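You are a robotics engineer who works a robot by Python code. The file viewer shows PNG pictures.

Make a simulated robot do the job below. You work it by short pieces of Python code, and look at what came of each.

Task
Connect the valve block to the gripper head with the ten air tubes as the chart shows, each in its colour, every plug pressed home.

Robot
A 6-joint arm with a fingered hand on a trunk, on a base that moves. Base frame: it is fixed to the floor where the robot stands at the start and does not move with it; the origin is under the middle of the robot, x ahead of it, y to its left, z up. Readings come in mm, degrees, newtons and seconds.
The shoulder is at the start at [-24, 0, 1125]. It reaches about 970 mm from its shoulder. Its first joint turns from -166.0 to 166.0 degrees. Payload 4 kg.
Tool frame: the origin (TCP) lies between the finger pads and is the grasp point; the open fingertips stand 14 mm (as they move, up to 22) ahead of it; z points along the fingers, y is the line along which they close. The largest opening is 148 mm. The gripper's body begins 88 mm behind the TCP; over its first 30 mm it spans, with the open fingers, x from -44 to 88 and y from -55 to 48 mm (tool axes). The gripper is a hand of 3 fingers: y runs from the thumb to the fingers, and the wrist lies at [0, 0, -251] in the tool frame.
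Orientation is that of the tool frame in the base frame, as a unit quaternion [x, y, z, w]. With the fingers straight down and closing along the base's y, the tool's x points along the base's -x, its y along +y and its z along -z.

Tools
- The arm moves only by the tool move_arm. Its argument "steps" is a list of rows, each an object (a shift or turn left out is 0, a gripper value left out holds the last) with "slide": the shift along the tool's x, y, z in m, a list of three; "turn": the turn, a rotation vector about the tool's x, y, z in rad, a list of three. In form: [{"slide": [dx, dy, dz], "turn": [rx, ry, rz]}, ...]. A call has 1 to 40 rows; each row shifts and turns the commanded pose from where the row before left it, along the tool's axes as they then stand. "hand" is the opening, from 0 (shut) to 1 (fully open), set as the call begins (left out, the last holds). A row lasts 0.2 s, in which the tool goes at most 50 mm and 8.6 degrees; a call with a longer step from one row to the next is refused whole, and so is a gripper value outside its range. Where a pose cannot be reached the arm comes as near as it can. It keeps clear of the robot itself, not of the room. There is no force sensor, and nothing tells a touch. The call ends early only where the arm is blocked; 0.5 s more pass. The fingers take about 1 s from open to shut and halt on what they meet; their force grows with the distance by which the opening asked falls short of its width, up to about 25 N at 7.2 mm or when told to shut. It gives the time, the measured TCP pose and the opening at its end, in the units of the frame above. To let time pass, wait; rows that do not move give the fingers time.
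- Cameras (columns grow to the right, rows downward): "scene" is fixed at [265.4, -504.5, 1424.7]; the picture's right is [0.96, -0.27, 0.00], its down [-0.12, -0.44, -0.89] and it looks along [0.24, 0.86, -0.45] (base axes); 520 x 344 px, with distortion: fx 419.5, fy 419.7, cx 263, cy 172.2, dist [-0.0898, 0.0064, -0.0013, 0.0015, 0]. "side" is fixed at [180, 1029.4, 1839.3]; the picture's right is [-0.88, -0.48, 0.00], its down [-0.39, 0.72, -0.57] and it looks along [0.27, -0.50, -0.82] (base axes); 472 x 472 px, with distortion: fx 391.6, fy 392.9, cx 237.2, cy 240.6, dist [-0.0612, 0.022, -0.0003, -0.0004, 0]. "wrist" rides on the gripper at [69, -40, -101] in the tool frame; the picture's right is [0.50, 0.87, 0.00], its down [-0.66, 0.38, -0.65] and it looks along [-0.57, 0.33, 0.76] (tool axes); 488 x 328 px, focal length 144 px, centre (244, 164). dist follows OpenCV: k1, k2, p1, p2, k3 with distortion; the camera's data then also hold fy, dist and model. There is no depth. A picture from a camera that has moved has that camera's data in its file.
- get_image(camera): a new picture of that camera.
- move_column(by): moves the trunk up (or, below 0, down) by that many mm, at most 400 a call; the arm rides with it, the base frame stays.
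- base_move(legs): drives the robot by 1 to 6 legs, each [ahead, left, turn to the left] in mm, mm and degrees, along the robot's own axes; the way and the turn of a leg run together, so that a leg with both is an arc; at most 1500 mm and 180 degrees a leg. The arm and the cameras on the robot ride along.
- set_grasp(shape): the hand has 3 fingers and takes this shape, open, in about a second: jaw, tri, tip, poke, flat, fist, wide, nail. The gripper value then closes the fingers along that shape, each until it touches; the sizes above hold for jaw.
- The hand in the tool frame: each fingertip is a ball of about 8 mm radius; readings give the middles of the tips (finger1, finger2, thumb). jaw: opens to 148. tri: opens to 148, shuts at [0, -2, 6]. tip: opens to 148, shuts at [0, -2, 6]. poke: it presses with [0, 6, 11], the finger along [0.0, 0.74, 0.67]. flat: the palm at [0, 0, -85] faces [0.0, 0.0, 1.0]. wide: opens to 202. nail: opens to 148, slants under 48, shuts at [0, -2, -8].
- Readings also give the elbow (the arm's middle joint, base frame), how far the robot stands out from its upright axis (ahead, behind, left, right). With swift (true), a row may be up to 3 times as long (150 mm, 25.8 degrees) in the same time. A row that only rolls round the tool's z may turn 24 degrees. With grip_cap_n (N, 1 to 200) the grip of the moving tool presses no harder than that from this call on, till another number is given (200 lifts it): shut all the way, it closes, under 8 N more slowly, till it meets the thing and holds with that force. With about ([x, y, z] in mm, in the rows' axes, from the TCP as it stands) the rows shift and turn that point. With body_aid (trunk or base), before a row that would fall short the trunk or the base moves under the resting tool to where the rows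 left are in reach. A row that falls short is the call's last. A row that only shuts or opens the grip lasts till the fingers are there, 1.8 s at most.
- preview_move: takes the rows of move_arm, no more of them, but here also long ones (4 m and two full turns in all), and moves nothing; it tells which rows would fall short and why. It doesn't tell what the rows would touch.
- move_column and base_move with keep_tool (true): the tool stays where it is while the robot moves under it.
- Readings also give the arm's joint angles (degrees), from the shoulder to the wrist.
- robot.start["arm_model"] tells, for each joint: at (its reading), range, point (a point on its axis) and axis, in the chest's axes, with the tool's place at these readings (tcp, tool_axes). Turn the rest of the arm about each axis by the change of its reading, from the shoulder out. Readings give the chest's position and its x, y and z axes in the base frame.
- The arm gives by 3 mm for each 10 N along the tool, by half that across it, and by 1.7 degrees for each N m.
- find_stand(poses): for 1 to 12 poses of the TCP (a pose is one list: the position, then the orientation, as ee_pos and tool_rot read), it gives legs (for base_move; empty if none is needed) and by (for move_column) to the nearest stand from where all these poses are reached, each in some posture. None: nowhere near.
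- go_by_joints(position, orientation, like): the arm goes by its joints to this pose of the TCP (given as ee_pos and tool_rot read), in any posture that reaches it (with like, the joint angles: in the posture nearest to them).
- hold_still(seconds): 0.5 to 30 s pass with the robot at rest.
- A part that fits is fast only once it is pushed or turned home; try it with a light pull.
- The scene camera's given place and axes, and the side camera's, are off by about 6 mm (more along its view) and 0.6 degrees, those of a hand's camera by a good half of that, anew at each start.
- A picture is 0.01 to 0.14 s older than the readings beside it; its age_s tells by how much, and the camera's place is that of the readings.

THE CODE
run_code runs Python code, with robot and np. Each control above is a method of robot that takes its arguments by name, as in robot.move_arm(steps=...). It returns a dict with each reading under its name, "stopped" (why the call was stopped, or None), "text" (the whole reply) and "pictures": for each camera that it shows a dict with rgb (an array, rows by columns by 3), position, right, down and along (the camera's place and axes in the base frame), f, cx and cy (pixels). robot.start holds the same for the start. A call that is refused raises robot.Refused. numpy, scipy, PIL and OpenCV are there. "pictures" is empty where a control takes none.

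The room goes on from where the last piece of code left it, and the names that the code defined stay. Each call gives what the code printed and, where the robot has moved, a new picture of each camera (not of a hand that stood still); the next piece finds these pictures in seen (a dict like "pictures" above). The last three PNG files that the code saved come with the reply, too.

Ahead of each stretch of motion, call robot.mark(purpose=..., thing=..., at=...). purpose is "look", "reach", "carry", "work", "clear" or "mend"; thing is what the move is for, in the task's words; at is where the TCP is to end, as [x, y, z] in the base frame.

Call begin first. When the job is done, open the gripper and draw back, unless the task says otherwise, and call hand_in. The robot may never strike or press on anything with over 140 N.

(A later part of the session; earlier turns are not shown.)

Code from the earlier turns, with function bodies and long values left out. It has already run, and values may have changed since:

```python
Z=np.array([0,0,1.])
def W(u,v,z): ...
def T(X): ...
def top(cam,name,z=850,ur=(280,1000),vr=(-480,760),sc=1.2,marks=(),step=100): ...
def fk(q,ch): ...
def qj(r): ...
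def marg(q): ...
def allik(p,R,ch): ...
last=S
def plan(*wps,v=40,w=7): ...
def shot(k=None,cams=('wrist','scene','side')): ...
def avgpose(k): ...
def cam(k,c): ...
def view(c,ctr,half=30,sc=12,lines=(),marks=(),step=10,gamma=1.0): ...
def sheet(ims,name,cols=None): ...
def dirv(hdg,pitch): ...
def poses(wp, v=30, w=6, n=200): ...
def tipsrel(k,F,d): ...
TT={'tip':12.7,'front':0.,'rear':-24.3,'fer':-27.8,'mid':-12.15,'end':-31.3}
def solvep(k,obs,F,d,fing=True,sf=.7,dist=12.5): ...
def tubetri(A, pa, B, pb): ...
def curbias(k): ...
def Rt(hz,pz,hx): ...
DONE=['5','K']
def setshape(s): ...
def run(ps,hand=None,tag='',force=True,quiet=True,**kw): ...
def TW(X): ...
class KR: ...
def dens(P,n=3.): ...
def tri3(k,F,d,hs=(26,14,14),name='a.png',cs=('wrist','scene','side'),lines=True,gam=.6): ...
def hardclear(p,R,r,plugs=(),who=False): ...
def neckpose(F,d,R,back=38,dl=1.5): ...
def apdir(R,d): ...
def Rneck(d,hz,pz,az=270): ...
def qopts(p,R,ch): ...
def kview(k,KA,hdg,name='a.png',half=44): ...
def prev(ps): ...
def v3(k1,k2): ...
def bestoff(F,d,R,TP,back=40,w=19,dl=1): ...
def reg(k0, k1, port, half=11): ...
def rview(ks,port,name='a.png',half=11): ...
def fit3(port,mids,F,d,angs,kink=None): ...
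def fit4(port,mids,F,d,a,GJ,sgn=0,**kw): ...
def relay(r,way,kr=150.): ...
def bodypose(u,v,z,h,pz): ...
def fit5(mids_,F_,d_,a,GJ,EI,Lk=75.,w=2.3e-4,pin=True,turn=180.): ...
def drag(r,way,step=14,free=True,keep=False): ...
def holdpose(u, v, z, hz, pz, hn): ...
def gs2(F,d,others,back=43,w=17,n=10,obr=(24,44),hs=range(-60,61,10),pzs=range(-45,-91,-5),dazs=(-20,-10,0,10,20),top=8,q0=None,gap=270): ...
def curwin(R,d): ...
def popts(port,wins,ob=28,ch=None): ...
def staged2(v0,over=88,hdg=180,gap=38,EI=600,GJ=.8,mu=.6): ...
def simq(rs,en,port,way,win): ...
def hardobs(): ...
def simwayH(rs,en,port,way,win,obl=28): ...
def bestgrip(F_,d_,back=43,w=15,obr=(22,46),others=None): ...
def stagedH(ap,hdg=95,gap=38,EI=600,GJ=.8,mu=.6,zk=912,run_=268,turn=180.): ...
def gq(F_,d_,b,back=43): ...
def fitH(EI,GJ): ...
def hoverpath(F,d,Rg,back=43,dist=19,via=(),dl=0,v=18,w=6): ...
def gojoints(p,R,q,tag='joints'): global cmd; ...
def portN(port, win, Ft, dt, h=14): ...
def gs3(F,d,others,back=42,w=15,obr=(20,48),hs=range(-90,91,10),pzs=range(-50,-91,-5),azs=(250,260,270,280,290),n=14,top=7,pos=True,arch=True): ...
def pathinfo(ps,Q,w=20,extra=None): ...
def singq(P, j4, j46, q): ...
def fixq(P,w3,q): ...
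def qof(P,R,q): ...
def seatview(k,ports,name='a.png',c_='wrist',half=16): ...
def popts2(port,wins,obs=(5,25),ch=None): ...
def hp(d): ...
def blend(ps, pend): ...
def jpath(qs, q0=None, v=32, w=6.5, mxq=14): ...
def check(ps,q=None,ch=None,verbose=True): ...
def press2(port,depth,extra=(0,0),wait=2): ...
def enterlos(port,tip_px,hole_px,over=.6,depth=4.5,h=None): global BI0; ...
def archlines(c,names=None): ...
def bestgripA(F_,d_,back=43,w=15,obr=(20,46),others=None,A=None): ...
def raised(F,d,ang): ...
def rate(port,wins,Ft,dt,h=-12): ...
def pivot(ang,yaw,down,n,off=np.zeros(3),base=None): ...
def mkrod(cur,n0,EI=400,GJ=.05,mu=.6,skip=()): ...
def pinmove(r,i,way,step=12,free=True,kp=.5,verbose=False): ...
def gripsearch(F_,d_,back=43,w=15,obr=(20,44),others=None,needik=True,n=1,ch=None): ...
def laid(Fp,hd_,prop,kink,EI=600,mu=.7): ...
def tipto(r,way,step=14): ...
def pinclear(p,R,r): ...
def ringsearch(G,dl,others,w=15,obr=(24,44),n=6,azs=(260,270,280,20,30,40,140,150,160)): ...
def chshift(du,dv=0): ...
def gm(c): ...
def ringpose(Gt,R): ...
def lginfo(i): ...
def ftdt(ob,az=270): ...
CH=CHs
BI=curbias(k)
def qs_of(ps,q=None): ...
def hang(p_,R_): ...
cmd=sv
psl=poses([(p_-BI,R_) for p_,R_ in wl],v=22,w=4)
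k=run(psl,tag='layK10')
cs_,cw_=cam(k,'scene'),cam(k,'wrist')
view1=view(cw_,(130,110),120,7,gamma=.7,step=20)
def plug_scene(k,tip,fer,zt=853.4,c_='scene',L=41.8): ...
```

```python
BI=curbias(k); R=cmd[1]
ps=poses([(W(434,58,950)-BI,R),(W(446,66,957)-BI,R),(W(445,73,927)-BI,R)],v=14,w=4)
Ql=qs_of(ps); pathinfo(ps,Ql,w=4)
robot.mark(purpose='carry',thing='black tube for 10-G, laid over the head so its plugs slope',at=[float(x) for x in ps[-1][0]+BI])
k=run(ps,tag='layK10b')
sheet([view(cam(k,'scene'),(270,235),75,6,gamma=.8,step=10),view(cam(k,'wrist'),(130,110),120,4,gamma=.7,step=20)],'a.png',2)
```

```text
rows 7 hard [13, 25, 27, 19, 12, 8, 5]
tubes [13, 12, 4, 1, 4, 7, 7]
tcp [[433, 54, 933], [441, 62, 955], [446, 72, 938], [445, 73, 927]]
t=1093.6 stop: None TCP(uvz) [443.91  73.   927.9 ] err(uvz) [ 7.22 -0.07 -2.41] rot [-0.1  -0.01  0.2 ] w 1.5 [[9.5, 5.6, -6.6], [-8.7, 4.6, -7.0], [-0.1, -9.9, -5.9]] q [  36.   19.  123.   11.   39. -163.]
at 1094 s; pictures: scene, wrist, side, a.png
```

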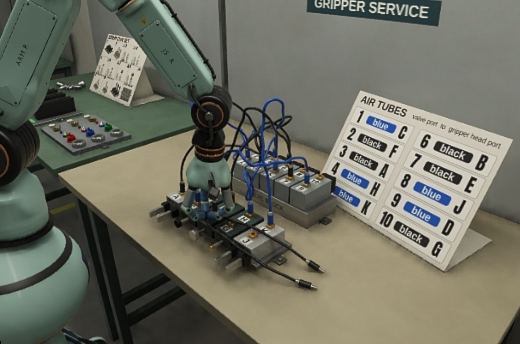

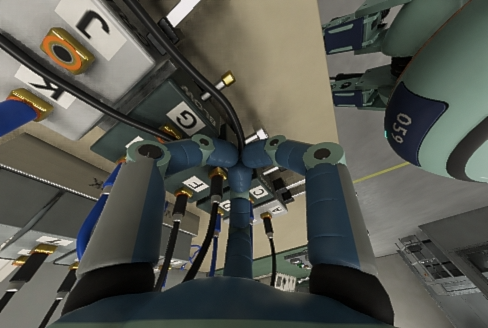

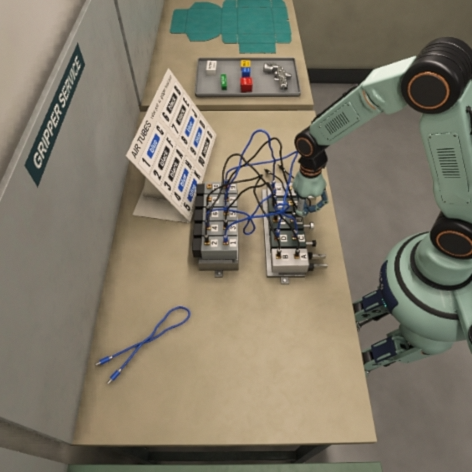

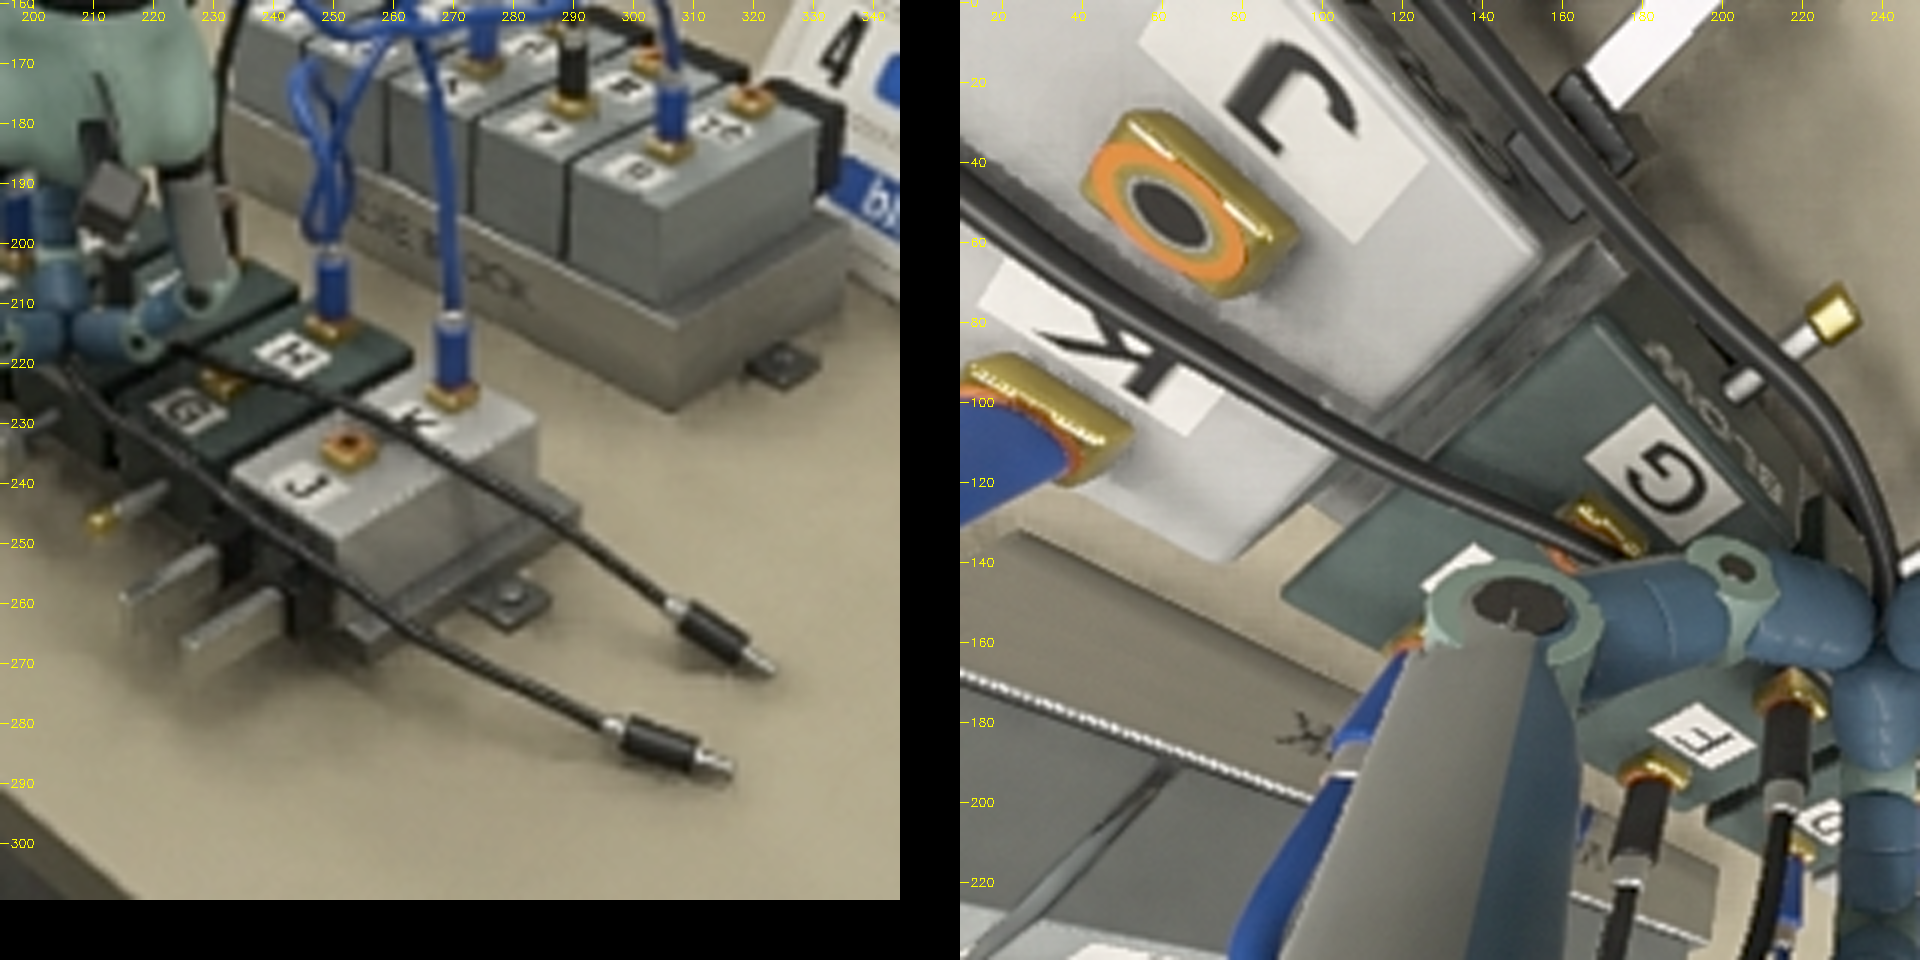

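```python
plug_scene(k,(323.5,271.5),(307,260.8)); plug_scene(k,(317,288),(297,280.7))
cs_,cw_=cam(k,'scene'),cam(k,'wrist')
print('front'); Lf=tubetri(cs_,[(206,224),(211,229),(220,235),(230,241),(241,248)],cw_,[(241,145),(237,128),(230,110),(222,98),(200,78),(178,55),(160,36),(140,14),(128,0)])
print('rear'); Lr=tubetri(cs_,[(226,219),(240,223),(253,227),(263,232)],cw_,[(178,138),(160,132),(130,120),(100,105),(70,87),(40,66),(10,42)])
```

```text
tip [ 553. -173.  853.] fer [ 533. -143.  876.] [303 -32] 0.0
tip [ 553. -173.  853.] fer [ 548. -132.  861.] [277 -11] 0.0
tip [ 505. -194.  853.] fer [ 482. -161.  866.] [304 -17] 0.0
tip [ 505. -194.  853.] fer [ 489. -156.  859.] [293  -7] 0.0
front
(206, 224) [438.  65. 913.] 0.1
(211, 229) [430.  38. 917.] 0.1
(220, 235) [436.  15. 910.] 0.3
(230, 241) [441. -11. 906.] 0.3
(241, 248) [451. -33. 894.] 9.2
rear
(226, 219) [469.  34. 926.] 2.7
(240, 223) [491.  14. 915.] 0.2
(253, 227) [500. -18. 915.] 0.0
(263, 232) [511. -38. 907.] 2.6
at 1094 s; pictures: none, as the robot has not moved
```

```python
d=dirv(304,-15); F=W(505,-194,853.4)-14*d
Lr_=TW(dens(np.array([[440,73,915],[468,50,917],[488,20,917],[503,-20,912],[515,-60,908],[527,-110,890],[533,-143,876],[553,-173,853]],float),4))
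gs3(F,d,Lr_,back=42,w=15,obr=(20,42),hs=range(-40,41,10),pzs=range(-35,-61,-5),azs=(20,30,40,270),n=12)
```

```text
(4.0, 4.1, 26.6, 35, 304, -50, 270, ('table', 'f0.0')) [[48, 35, 126, 1, -25, -172]] [44]
   (4.0, 4.1, 26.6, 35, 304, -50, 30, ('table', 'f1.0')) [[48, 35, 126, 1, -25, 68]] [25]
   (3.7, 4.6, 24.6, 40, 304, -55, 270, ('table', 'f0.0')) [[49, 34, 123, -2, -17, -169]] [34]
   (3.7, 4.6, 24.6, 40, 304, -55, 30, ('table', 'f1.0')) [[49, 34, 123, -2, -17, 71]] [31]
   (2.2, 4.0, 31.3, 41, 314, -55, 40, ('table', 'f1.0')) [[52, 34, 123, 153, 19, -91], [52, 34, 123, -27, -19, 89]] [36]
   (2.2, 4.0, 18.2, 41, 294, -55, 20, ('table', 'f2.0')) [[45, 34, 122, 27, -16, 49], [45, 34, 122, -153, 16, -131]] [12]
   (2.1, 3.2, 32.1, 36, 314, -50, 40, ('table', 'f1.0')) [[53, 35, 126, 161, 27, -97], [53, 35, 126, -19, -27, 83]] [35]
   (2.1, 3.2, 21.7, 36, 294, -50, 20, ('table', 'f2.0')) [[44, 35, 125, 24, -24, 52], [44, 35, 125, -156, 24, -128]] [19]
   (2.1, 2.1, 28.9, 30, 304, -45, 270, ('head', 'f1.17')) [] [56]
   (2.1, 2.1, 28.9, 30, 304, -45, 30, ('head', 'f2.17')) [[48, 36, 129, 3, -34, 67]] [20]
   (1.8, 2.8, 25.7, 41, 294, -55, 270, ('table', 'f1.0')) [[45, 34, 122, -153, 16, -21], [45, 34, 122, 27, -16, 159]] [12]
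   (1.8, 2.8, 25.7, 41, 294, -55, 30, ('table', 'f2.0')) [[45, 34, 122, 27, -16, 39], [45, 34, 122, -153, 16, -141]] [12]
at 1094 s; pictures: none, as the robot has not moved
```

```python
gs3(F,d,Lr_,back=42,w=15,obr=(20,42),hs=(5,10,15,20),pzs=(-46,-50,-54),azs=(270,280,290),n=6)
p,R=cmd; sv=cmd
ps=[(p,R),(p,R)]; 
ps+=poses([(p+Z*22+W(-2,0,0),R),(W(418,35,965)-BI,Rt(121,-87,208)),(W(402,-45,968)-BI,Rt(310,-86,208)),(W(425,-115,960)-BI,Rt(312,-78,210))],v=28,w=5)
Ql=qs_of(ps); print(Ql[::2].round().astype(int).tolist(),Ql[-1].round()); pathinfo(ps,Ql,w=22); prev(ps)
```

```text
(2.9, 3.9, 33.0, 35, 309, -50, 280, ('table', 'f1.0')) [[50, 35, 126, -9, -26, -169]] [55]
   (2.8, 3.6, 34.1, 31, 309, -46, 280, ('table', 'f1.0')) [[50, 36, 128, -7, -34, -171]] [64]
   (2.7, 3.5, 24.7, 39, 309, -54, 270, ('table', 'f0.0')) [[51, 34, 124, -14, -19, -156]] [46]
   (2.7, 2.9, 25.7, 35, 309, -50, 270, ('table', 'f0.0')) [[50, 35, 126, -9, -26, -159]] [55]
   (2.6, 4.2, 31.8, 39, 309, -54, 280, ('table', 'f1.0')) [[51, 34, 124, -14, -19, -166]] [46]
   (2.3, 2.3, 26.7, 31, 309, -46, 270, ('table', 'f0.0')) [[50, 36, 128, -7, -34, -161]] [64]
[[36, 19, 123, 11, 39, -164], [36, 17, 123, 11, 41, -163], [42, 13, 124, 9, 41, -167], [48, 14, 123, 10, 37, -174], [53, 17, 120, 12, 33, -181], [55, 20, 116, 15, 29, -187]] [  55.   21.  115.   16.   28. -188.]
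rows 12 hard [4, 4, 10, 30, 46, 52, 55, 57, 54, 51, 53, 55]
tubes [6, 6, 5, 12, 20, 25, 30, 37, 45, 51, 55, 57]
tcp [[445, 73, 927], [444, 73, 941], [419, 38, 965], [405, -15, 968], [405, -69, 967], [422, -109, 961]]
preview: would fall short: row 8, 10 (row 8: joint 6 at its end (1 is at the shoulder); short by 11.0 mm and 2.0 degrees; another posture of the arm reaches the last pose; with body_aid the robot looks for a place from which the rows are in reach) | fingertips at the last pose, as now bent (base frame): [[415.0, 104.0, 965.0], [425.0, 119.0, 966.0], [433.0, 104.0, 969.0]]
at 1094 s; pictures: scene, wrist, side
```

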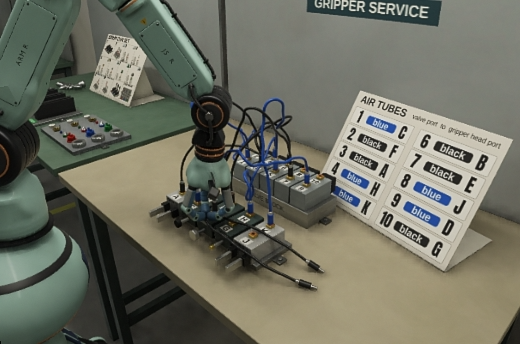

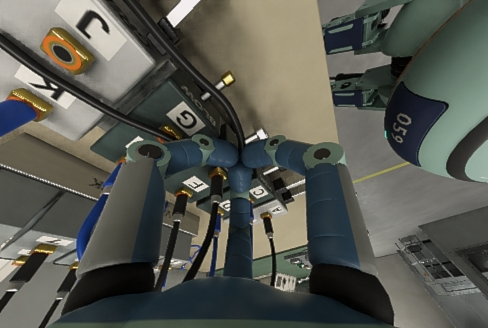

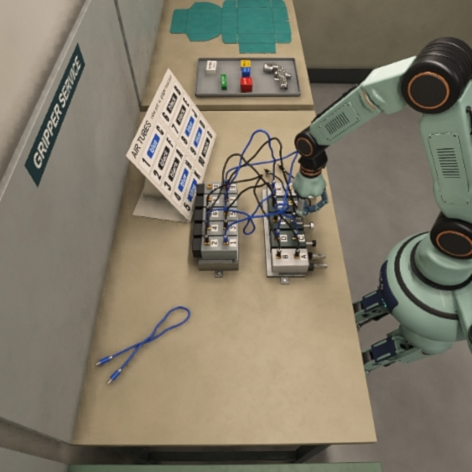

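```python
q0=qj(last); qa=Ql[2].copy(); qa=qs_of([(cmd[0]+Z*24+W(-2,0,0),cmd[1])])[0]
pj,Qj=jpath([qa,[42,13.5,124,6,39,-162],[49,15,123,-4,32,-160],[53,21,120,-14,17,-153]],v=28,w=5)
ps=[cmd,cmd]+pj; Qj=np.vstack([q0,q0,Qj]); pathinfo(ps,Qj,w=22); prev(ps); print(hp(ps[-1][1][:,2]))
```

```text
rows 13 hard [4, 4, 12, 26, 41, 46, 51, 56, 60, 61, 63, 64, 63]
tubes [6, 6, 4, 8, 13, 19, 25, 33, 42, 51, 60, 68, 72]
tcp [[445, 73, 927], [444, 73, 946], [426, 37, 961], [405, -9, 963], [388, -57, 963], [386, -105, 959], [400, -140, 948]]
preview: every row is in reach | fingertips at the last pose, as now bent (base frame): [[406.0, 72.0, 954.0], [417.0, 86.0, 952.0], [423.0, 70.0, 958.0]]
(278, -69)
at 1094 s; pictures: scene, wrist, side
```

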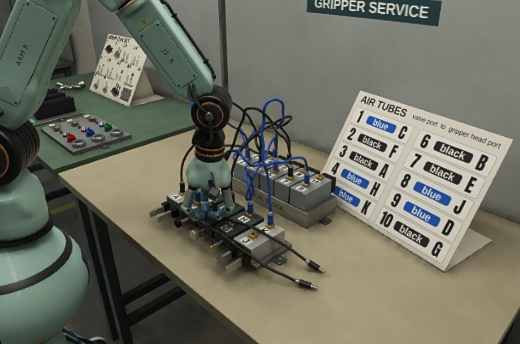

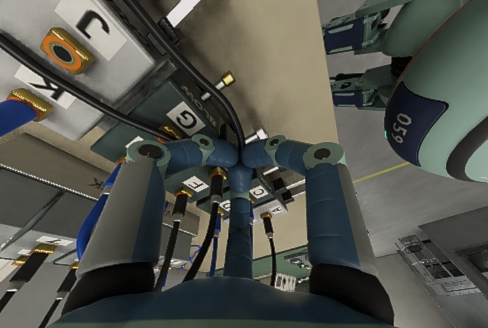

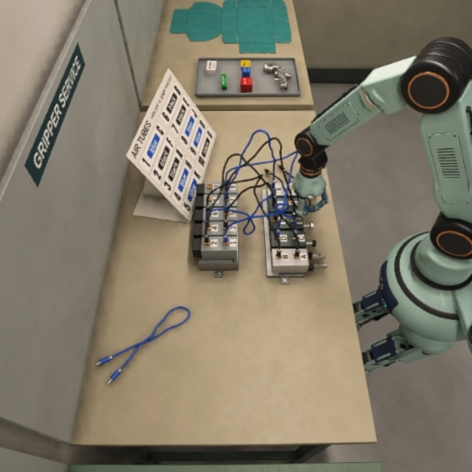

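```python
robot.mark(purpose='clear',thing='let go of the black tube\'s bend',at=[float(x) for x in ps[-1][0]+BI])
k=run(ps,hand=18/148,tag='relK10')
sheet([view(cam(k,'scene'),(262,240),75,6,gamma=.8,step=10),view(cam(k,'wrist'),(130,130),120,4,gamma=.7,step=20)],'a.png',2)
```

```text
t=1097.3 stop: None TCP(uvz) [ 401.49 -137.47  947.8 ] err(uvz) [ 9.51  2.82 -3.63] rot [ 0.14  0.01 -0.03] w 18.4 [[15.1, 9.1, -8.0], [-14.3, 8.9, -8.2], [1.2, -17.0, -7.9]] q [  53.   21.  120.  -13.   17. -154.]
at 1097 s; pictures: scene, wrist, side, a.png
```

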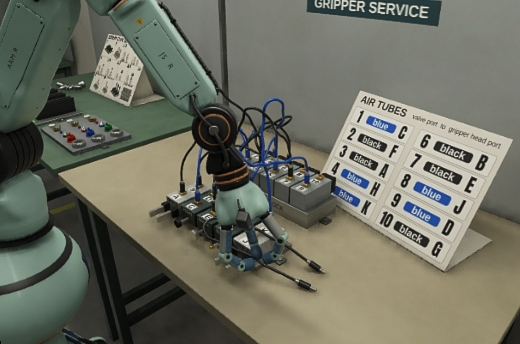

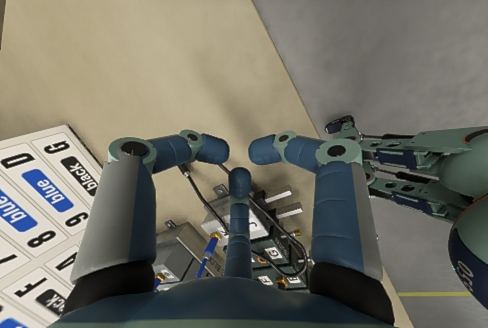

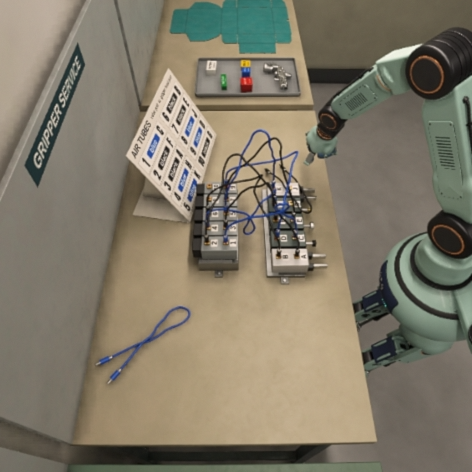

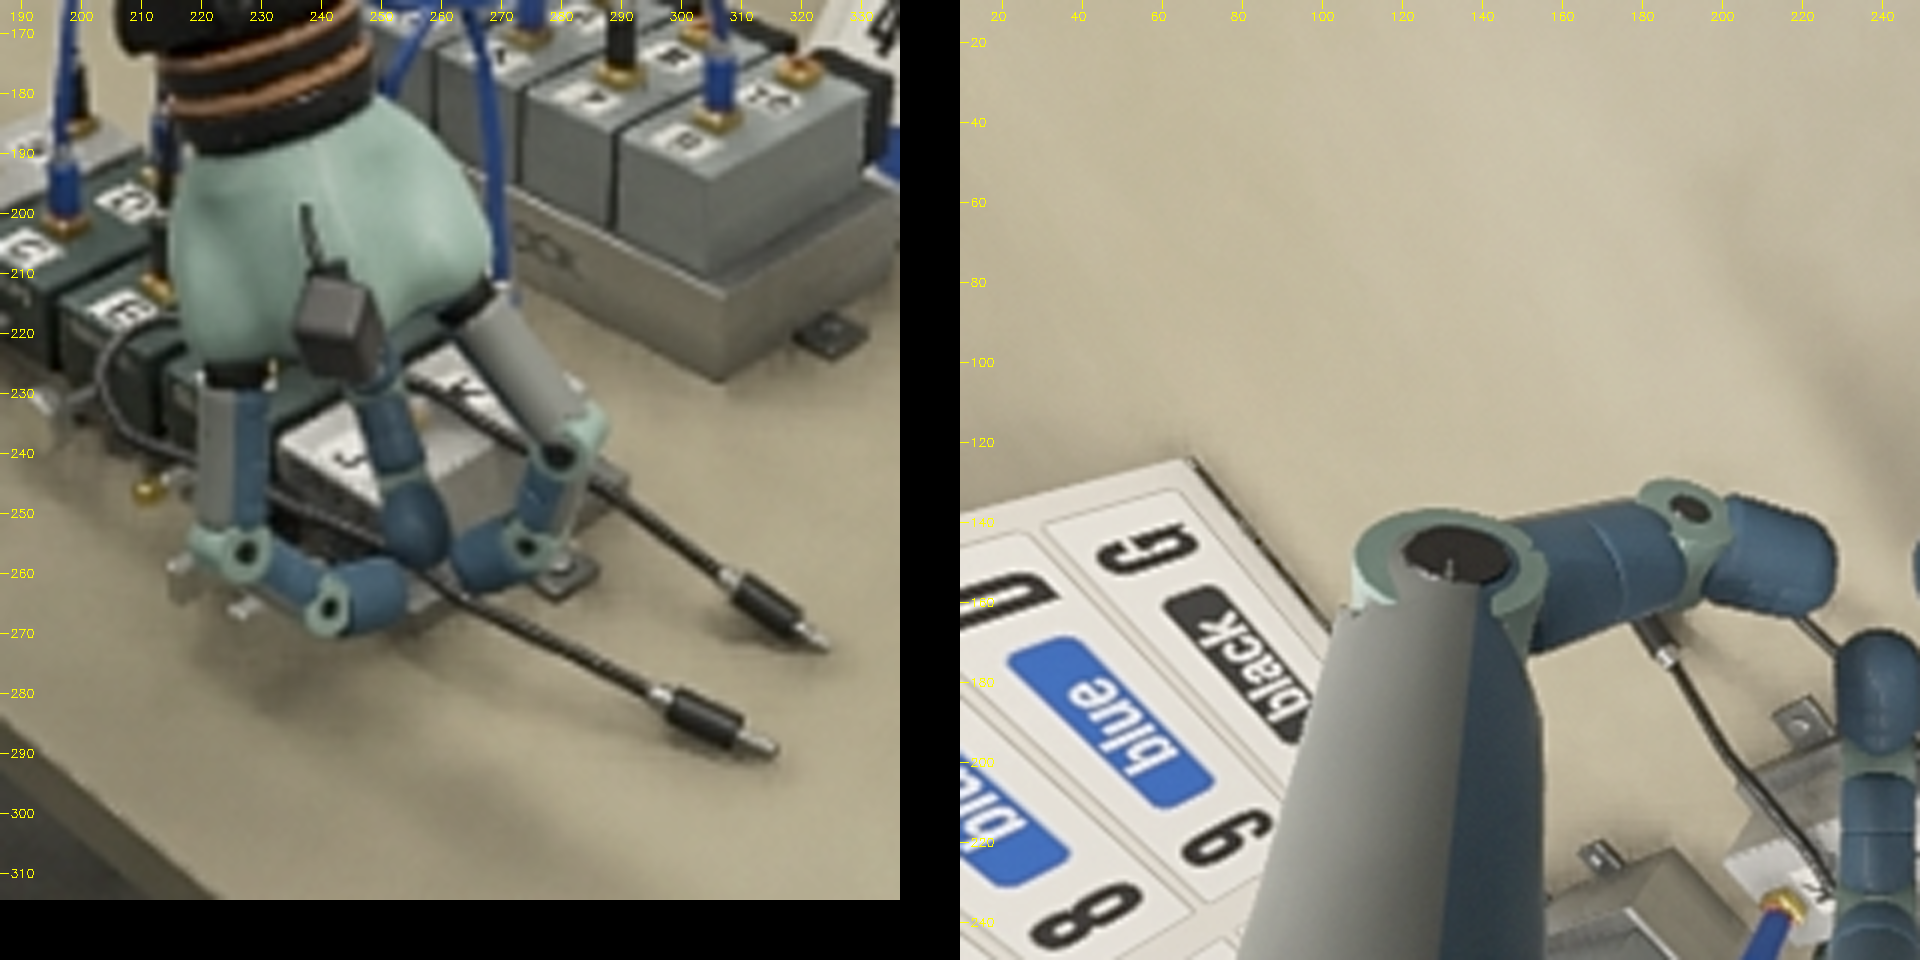

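```python
print(hardclear(*avgpose(k),82,DONE,True))
robot.mark(purpose='reach',thing='first plug of the black tube 10-G',at=[float(x) for x in F-42*d])
k=setshape('jaw'); shot(k)
plug_scene(k,(316,289.3),(296.5,280.3)); plug_scene(k,(324.5,272.5),(308,261))
tri3(k,F,d,hs=(24,16,14))
```

```text
(17.2, 'head', 'f1.0')
tip [ 500. -195.  853.] fer [ 481. -161.  868.] [300 -20] 0.0
tip [ 500. -195.  853.] fer [ 486. -157.  862.] [291 -12] 0.0
tip [ 552. -176.  853.] fer [ 535. -145.  875.] [298 -32] 0.0
tip [ 552. -176.  853.] fer [ 546. -136.  864.] [278 -15] 0.0
wrist {'tip': (185.9, 133.8), 'front': (192.0, 138.0), 'rear': (203.0, 145.5), 'end': (206.3, 147.7)}
scene {'tip': (317.0, 287.9), 'front': (310.2, 285.6), 'rear': (298.5, 281.7), 'end': (295.1, 280.5)}
side {'tip': (277.6, 164.4), 'front': (280.0, 165.9), 'rear': (284.4, 168.5), 'end': (285.6, 169.3)}
at 1098 s; pictures: scene, wrist, side, a.png
```

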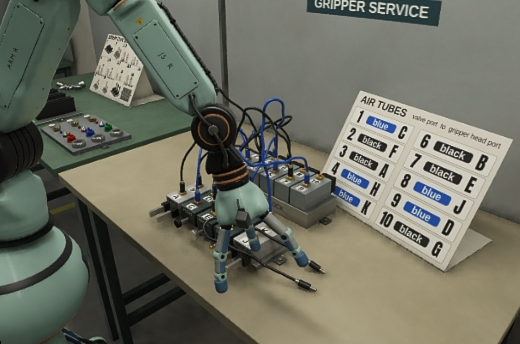

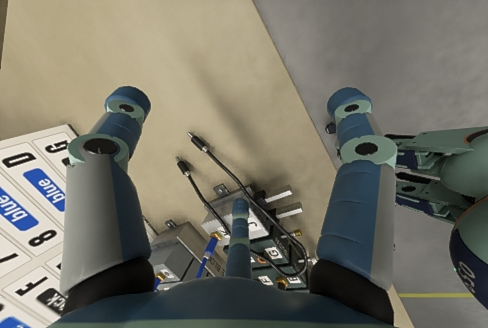

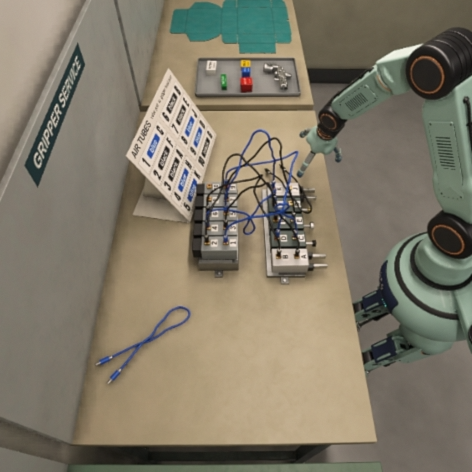

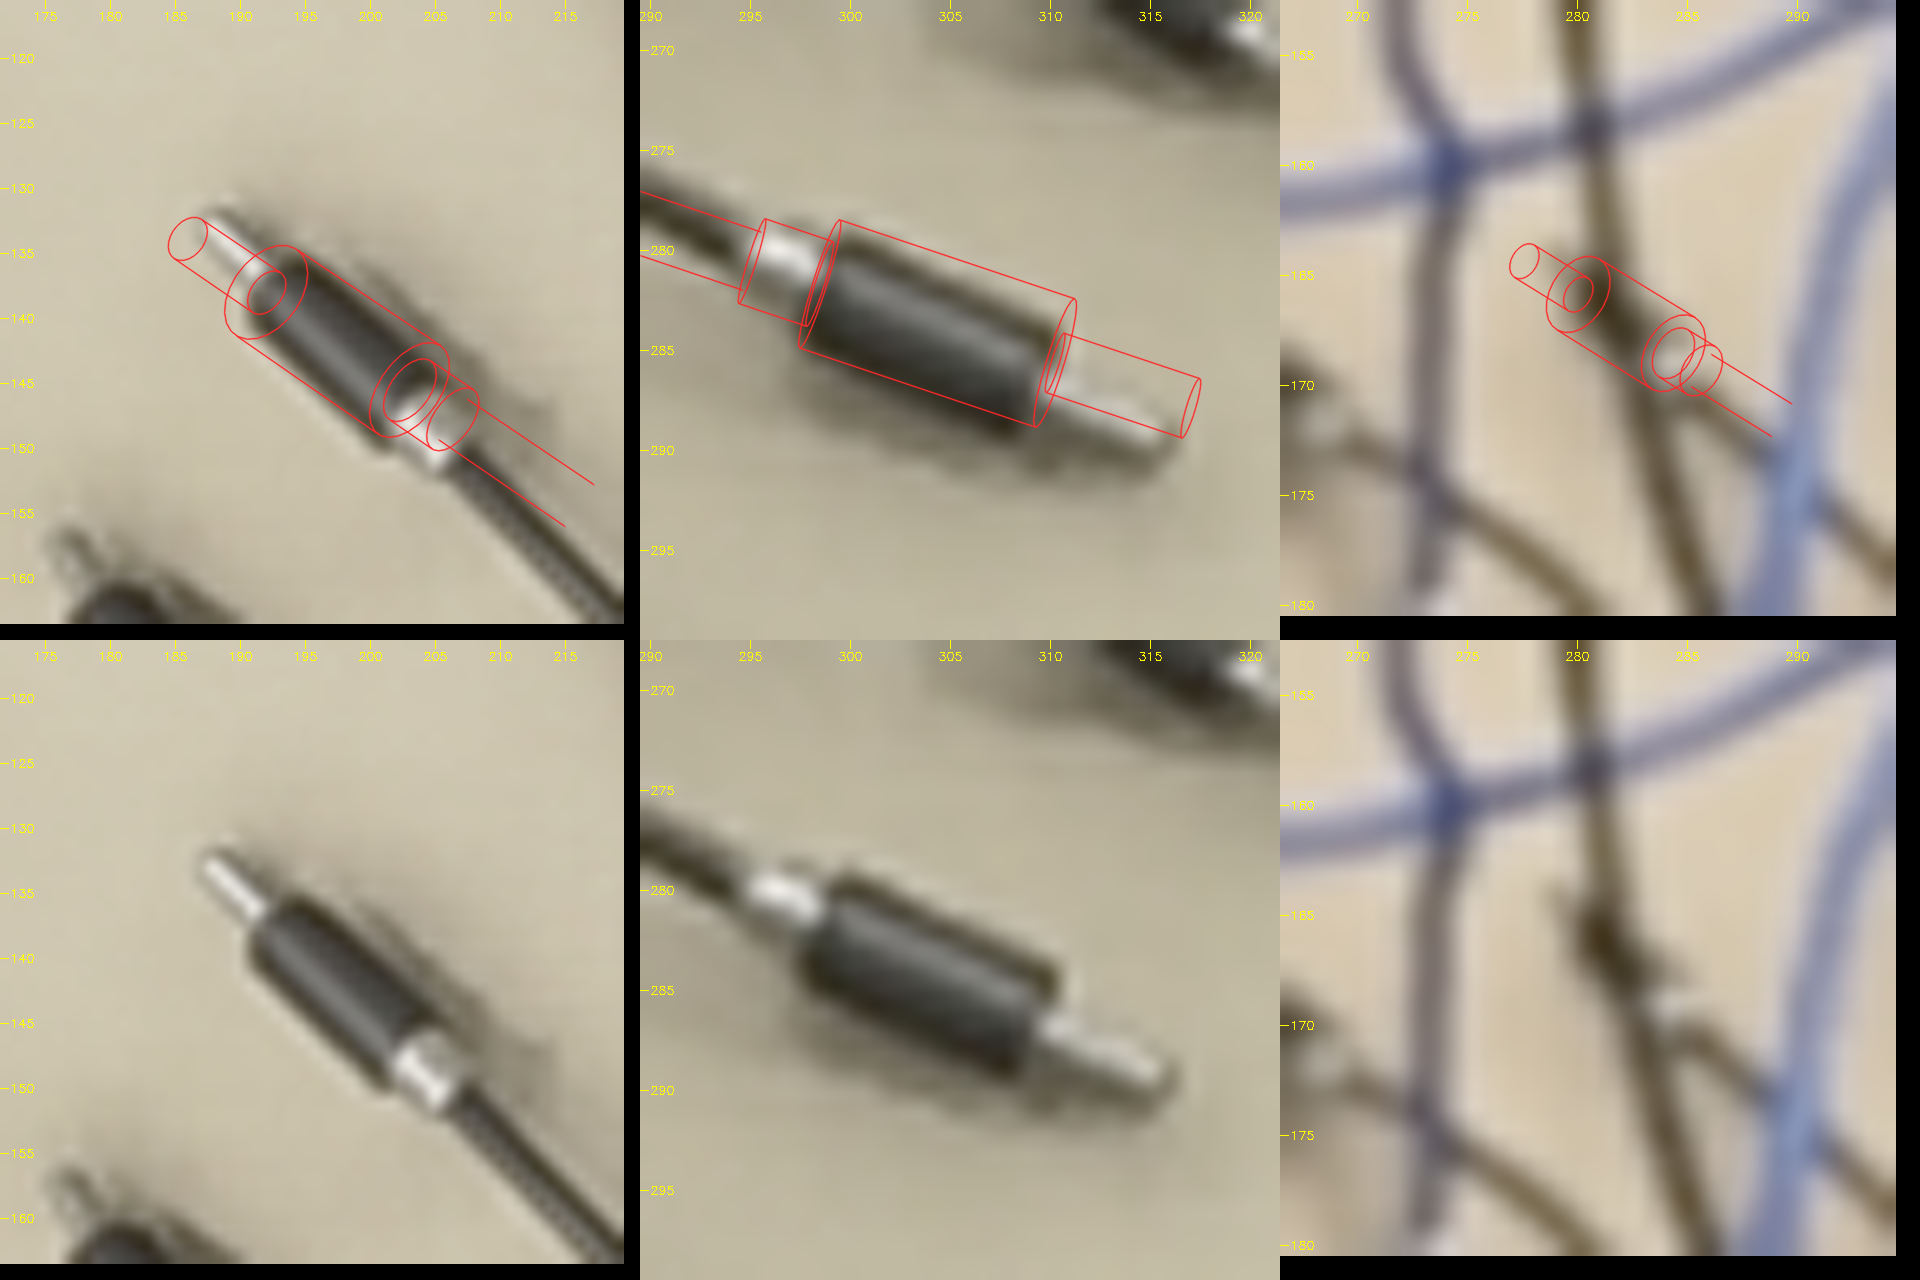

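```python
obs=[('wrist','tip',(188.0,132.7)),('wrist','front',(192.9,137.6)),('wrist','rear',(202.5,146.8)),('wrist','end',(205.4,149.5)),('scene','tip',(315.7,289.4)),('scene','front',(309.4,286.7)),('scene','rear',(298.4,281.7)),('scene','end',(295.2,280.2))]
F,d=solvep(k,obs,F,d,fing=False); print(T(F).round(1),T(F+14*d).round(1),hp(d))
TT['n42']=-42; print(cam(k,'wrist').proj(F-45*d),cam(k,'scene').proj(F-45*d))
gs3(F,d,Lr_,back=42,w=15,obr=(20,42),hs=(0,5,10,15,20),pzs=(-46,-50,-54),azs=(260,270,280,290),n=10)
```

```text
res [ 0.   0.2  1.   0.   1.3 -0.9  1.4 -1.   1.5  0.8  0.8 -0.3 -0.  -1.3 -0.2 -1.4]
[ 496.5 -182.2  854.7] [ 502.9 -193.8  850. ] (299, -19)
[211.96 154.27] [288.82 276.8 ]
   (5.1, 5.2, 16.8, 35, 299, -54, 270, ('table', 'f0.0')) [] [22]
   (4.8, 4.8, 18.4, 31, 299, -50, 270, ('table', 'f0.0')) [] [30]
   (4.2, 5.1, 22.9, 35, 304, -54, 280, ('table', 'f1.0')) [[48, 34, 124, 0, -18, -171]] [33]
   (4.0, 4.8, 23.9, 31, 304, -50, 280, ('table', 'f1.0')) [] [41]
   (4.0, 4.1, 16.2, 35, 304, -54, 270, ('table', 'f0.0')) [[48, 34, 124, 0, -18, -161]] [33]
   (3.4, 3.4, 17.0, 31, 304, -50, 270, ('table', 'f0.0')) [[48, 34, 126, 2, -25, -162]] [41]
   (3.3, 4.3, 22.3, 36, 309, -54, 280, ('table', 'f0.0')) [[50, 34, 124, -13, -19, -157]] [43]
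   (3.1, 4.0, 24.2, 35, 299, -54, 280, ('table', 'f1.0')) [] [22]
   (3.0, 4.8, 29.5, 36, 309, -54, 290, ('table', 'f1.0')) [[50, 34, 124, -13, -19, -167]] [43]
   (3.0, 4.6, 29.9, 32, 309, -50, 290, ('table', 'f1.0')) [[50, 35, 126, -9, -26, -169]] [52]
at 1098 s; pictures: none, as the robot has not moved
```

```python
d=dirv(299.5,-19.5); F=W(501,-194.7,853.3)-14*d
Rg=Rneck(d,307,-52,277); pg,_=neckpose(F,d,Rg,back=42.5,dl=.8); ph=pg+apdir(Rg,d)*24
print(hardclear(pg,Rg,8+7.75,DONE,True))
qe=[q for q in allik(ph,Rg,CH) if q[4]<0 and marg(q).min()>0][0]; print(qe.round(1))
q0=qj(last); BI=curbias(k)
qa=q0+(qe-q0)*.3; qb=q0+(qe-q0)*.62
pj,Qj=jpath([qe],v=26,w=5); pj=blend(pj,(ph-BI,Rg)); print(Qj.round().astype(int).tolist()); pathinfo(pj,Qj,w=60,extra=Lr_); prev(pj)
```

```text
(8.1, 'table', 'f0.0')
[  50.3   29.5  127.    -8.9  -19.6 -159.9]
[[53, 22, 121, -13, 12, -154], [52, 23, 122, -12, 6, -155], [52, 25, 123, -11, -1, -157], [51, 27, 125, -10, -8, -158], [51, 28, 126, -10, -14, -159], [50, 30, 127, -9, -20, -160]]
rows 6 hard [40, 34, 28, 22, 16, 12]
tubes [66, 58, 48, 36, 27, 20]
tcp [[412, -140, 939], [438, -142, 919], [460, -142, 904]]
preview: every row is in reach | fingertips at the last pose, as now bent (base frame): [[420.0, 57.0, 866.0], [486.0, 180.0, 875.0], [536.0, 68.0, 945.0]]
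at 1098 s; pictures: scene, wrist, side
```

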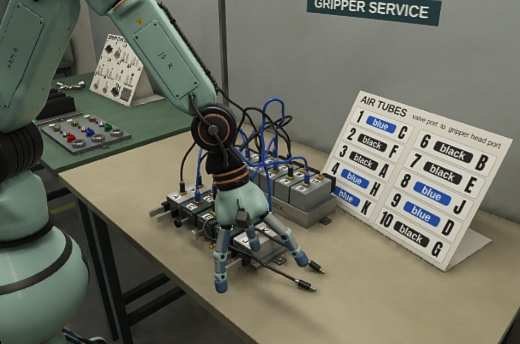

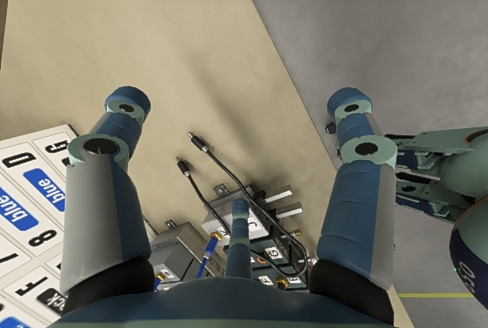

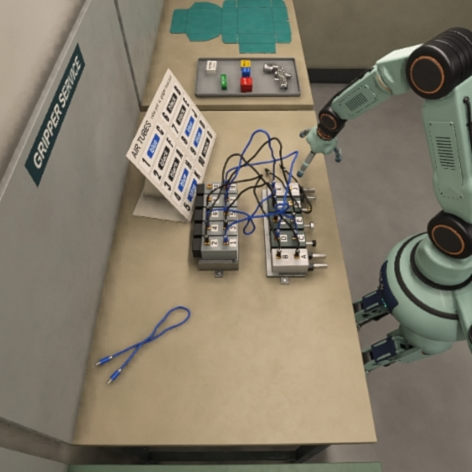

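```python
def jrows(q0,qe,j5s):
    b=fk(q0,CH)[0]-cmd[0]; Rb=cmd[1]@fk(q0,CH)[1].T; o=[]
    for j in j5s:
        q=q0+(qe-q0)*(j-q0[4])/(qe[4]-q0[4]); p_,R_=fk(q,CH)[:2]; o.append((p_-b,Rb@R_))
    return o
pj=blend(jrows(q0,qe,[16,13.5,9.5,3.8,-3.8,-10,-15.5,qe[4]]),(ph-BI,Rg)); prev(pj)
k=run(pj,hand=15.5/148,tag='hoverNeckG',grip_cap_n=14); tri3(k,F,d,hs=(26,16,14),cs=('wrist','scene'))
```

```text
preview: every row is in reach | fingertips at the last pose, as now bent (base frame): [[420.0, 57.0, 866.0], [487.0, 180.0, 875.0], [536.0, 68.0, 945.0]]
t=1100.3 stop: None TCP(uvz) [ 467.73 -143.45  900.3 ] err(uvz) [ 8.83  1.02 -2.98] rot [-0.13  0.25 -0.06] w 23.4 [[14.8, 9.1, 5.0], [-14.7, 8.9, 6.1], [-0.2, -22.8, 5.5]] q [  50.   30.  127.   -8.  -20. -160.]
wrist {'tip': (227.1, 109.2), 'front': (231.8, 117.1), 'rear': (240.8, 132.2), 'end': (243.7, 136.9)}
scene {'tip': (316.0, 289.1), 'front': (309.5, 286.1), 'rear': (298.1, 280.8), 'end': (294.9, 279.3)}
at 1100 s; pictures: scene, wrist, side, a.png
```

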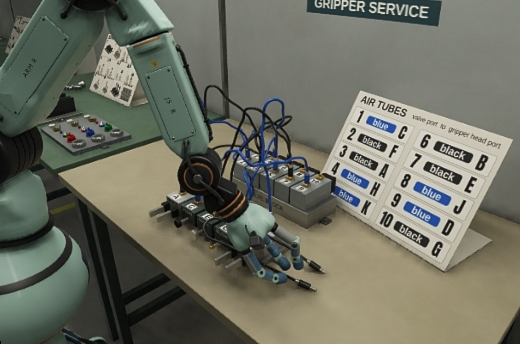

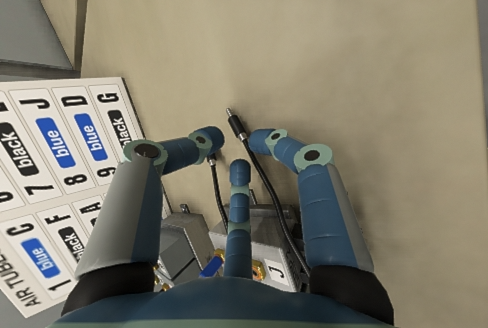

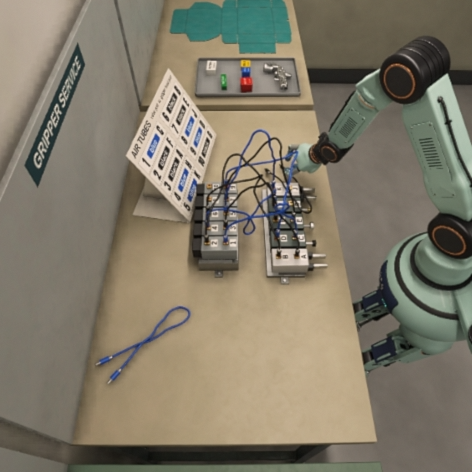

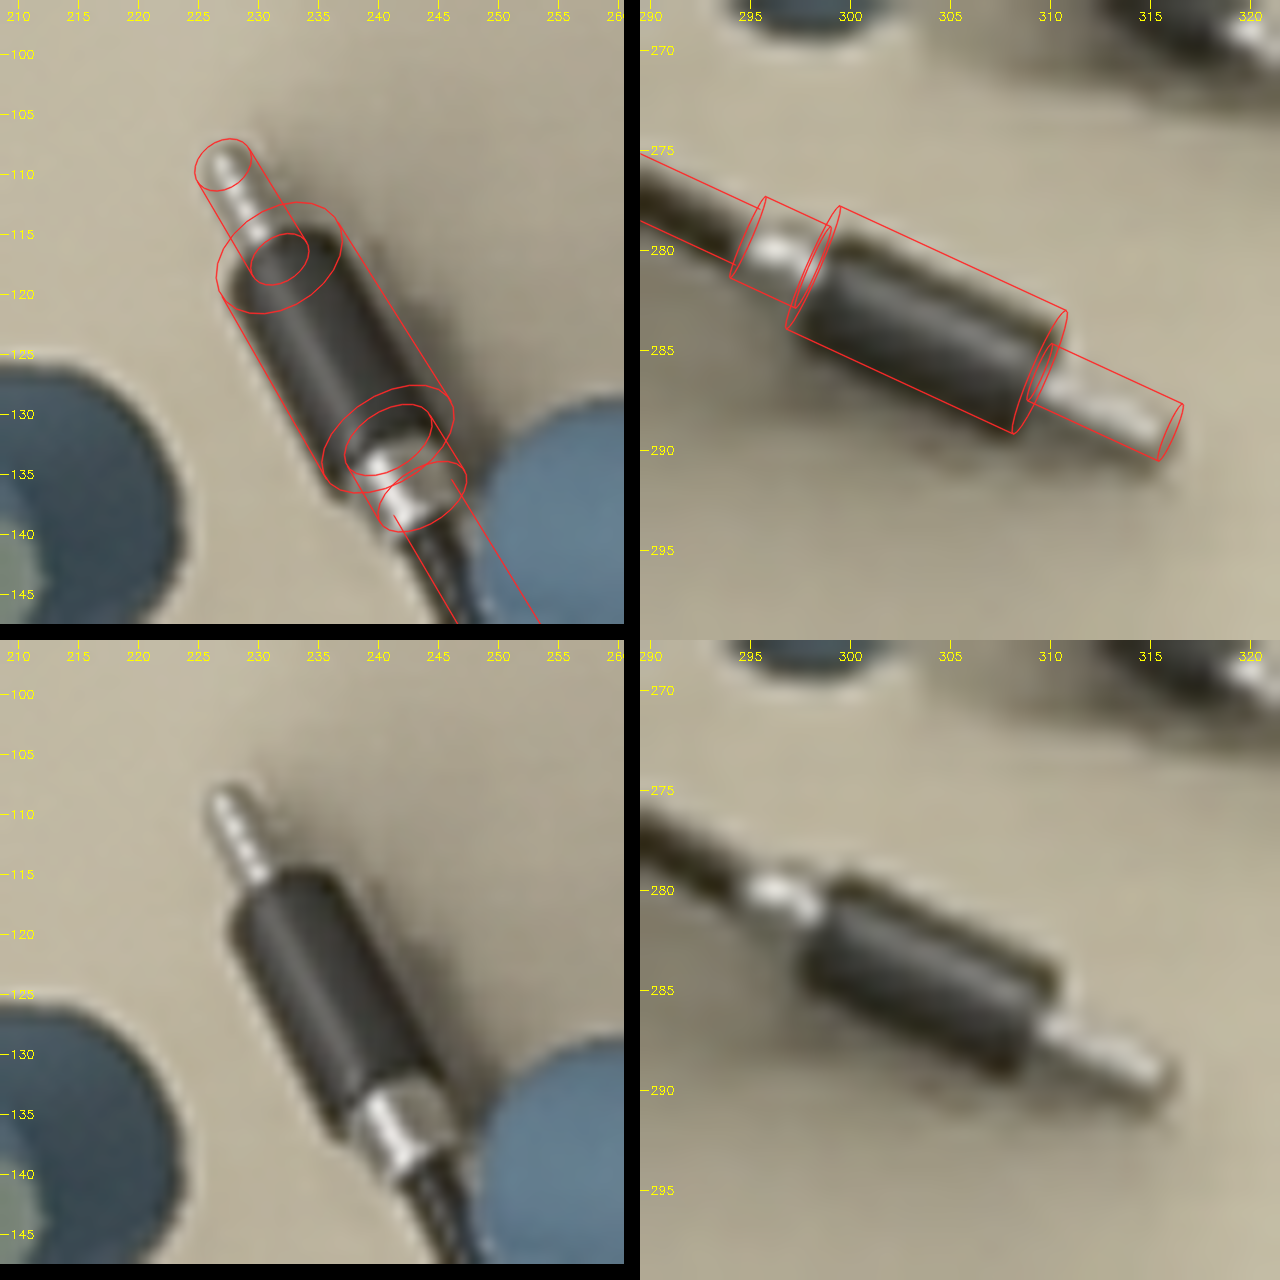

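```python
obs=[('wrist','tip',(227.5,109.5)),('wrist','front',(232.1,118)),('wrist','rear',(240.7,133.6)),('wrist','end',(243.3,138.4)),('scene','tip',(315.7,289.4)),('scene','front',(309.4,286.7)),('scene','rear',(298.4,281.7)),('scene','end',(295.2,280.2))]
F,d=solvep(k,obs,F,d,fing=False); print(T(F).round(1),T(F+14*d).round(1),hp(d))
BI=curbias(k); pg,_=neckpose(F,d,Rg,back=42.5,dl=.8); print(hardclear(pg,Rg,8+7.75,DONE,True))
k=run(plan((pg-BI,Rg),v=7),hand=15.5/148,tag='ontoNeckG'); tipsrel(k,F,d); tri3(k,F,d,hs=(30,18,14),cs=('wrist','scene'))
```

```text
res [ 0.3  0.3  0.5 -0.3  1.2 -0.3  1.5 -0.3  1.8  0.8  1.  -0.5 -0.  -1.5 -0.2 -1.6]
[ 496.1 -182.7  855.4] [ 502.1 -194.6  851.1] (297, -18)
(4.4, 'table', 'f0.0')
t=1102.0 stop: None TCP(uvz) [ 474.49 -145.52  873.6 ] err(uvz) [ 7.2   0.19 -3.15] rot [-0.13  0.25 -0.06] w 16.3 [[14.4, 6.5, 6.4], [-13.6, 6.1, 5.2], [0.0, -16.1, 6.7]] q [  49.   34.  125.   -6.  -22. -162.]
tips: dist to axis [16.4 12.5 13.8] along [-43.8 -47.6 -32.3]
wrist {'tip': (216.9, 109.3), 'front': (222.0, 118.9), 'rear': (231.8, 137.5), 'end': (234.9, 143.3)}
scene {'tip': (316.2, 289.6), 'front': (309.7, 286.6), 'rear': (298.4, 281.2), 'end': (295.1, 279.7)}
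at 1102 s; pictures: scene, wrist, side, a.png
```

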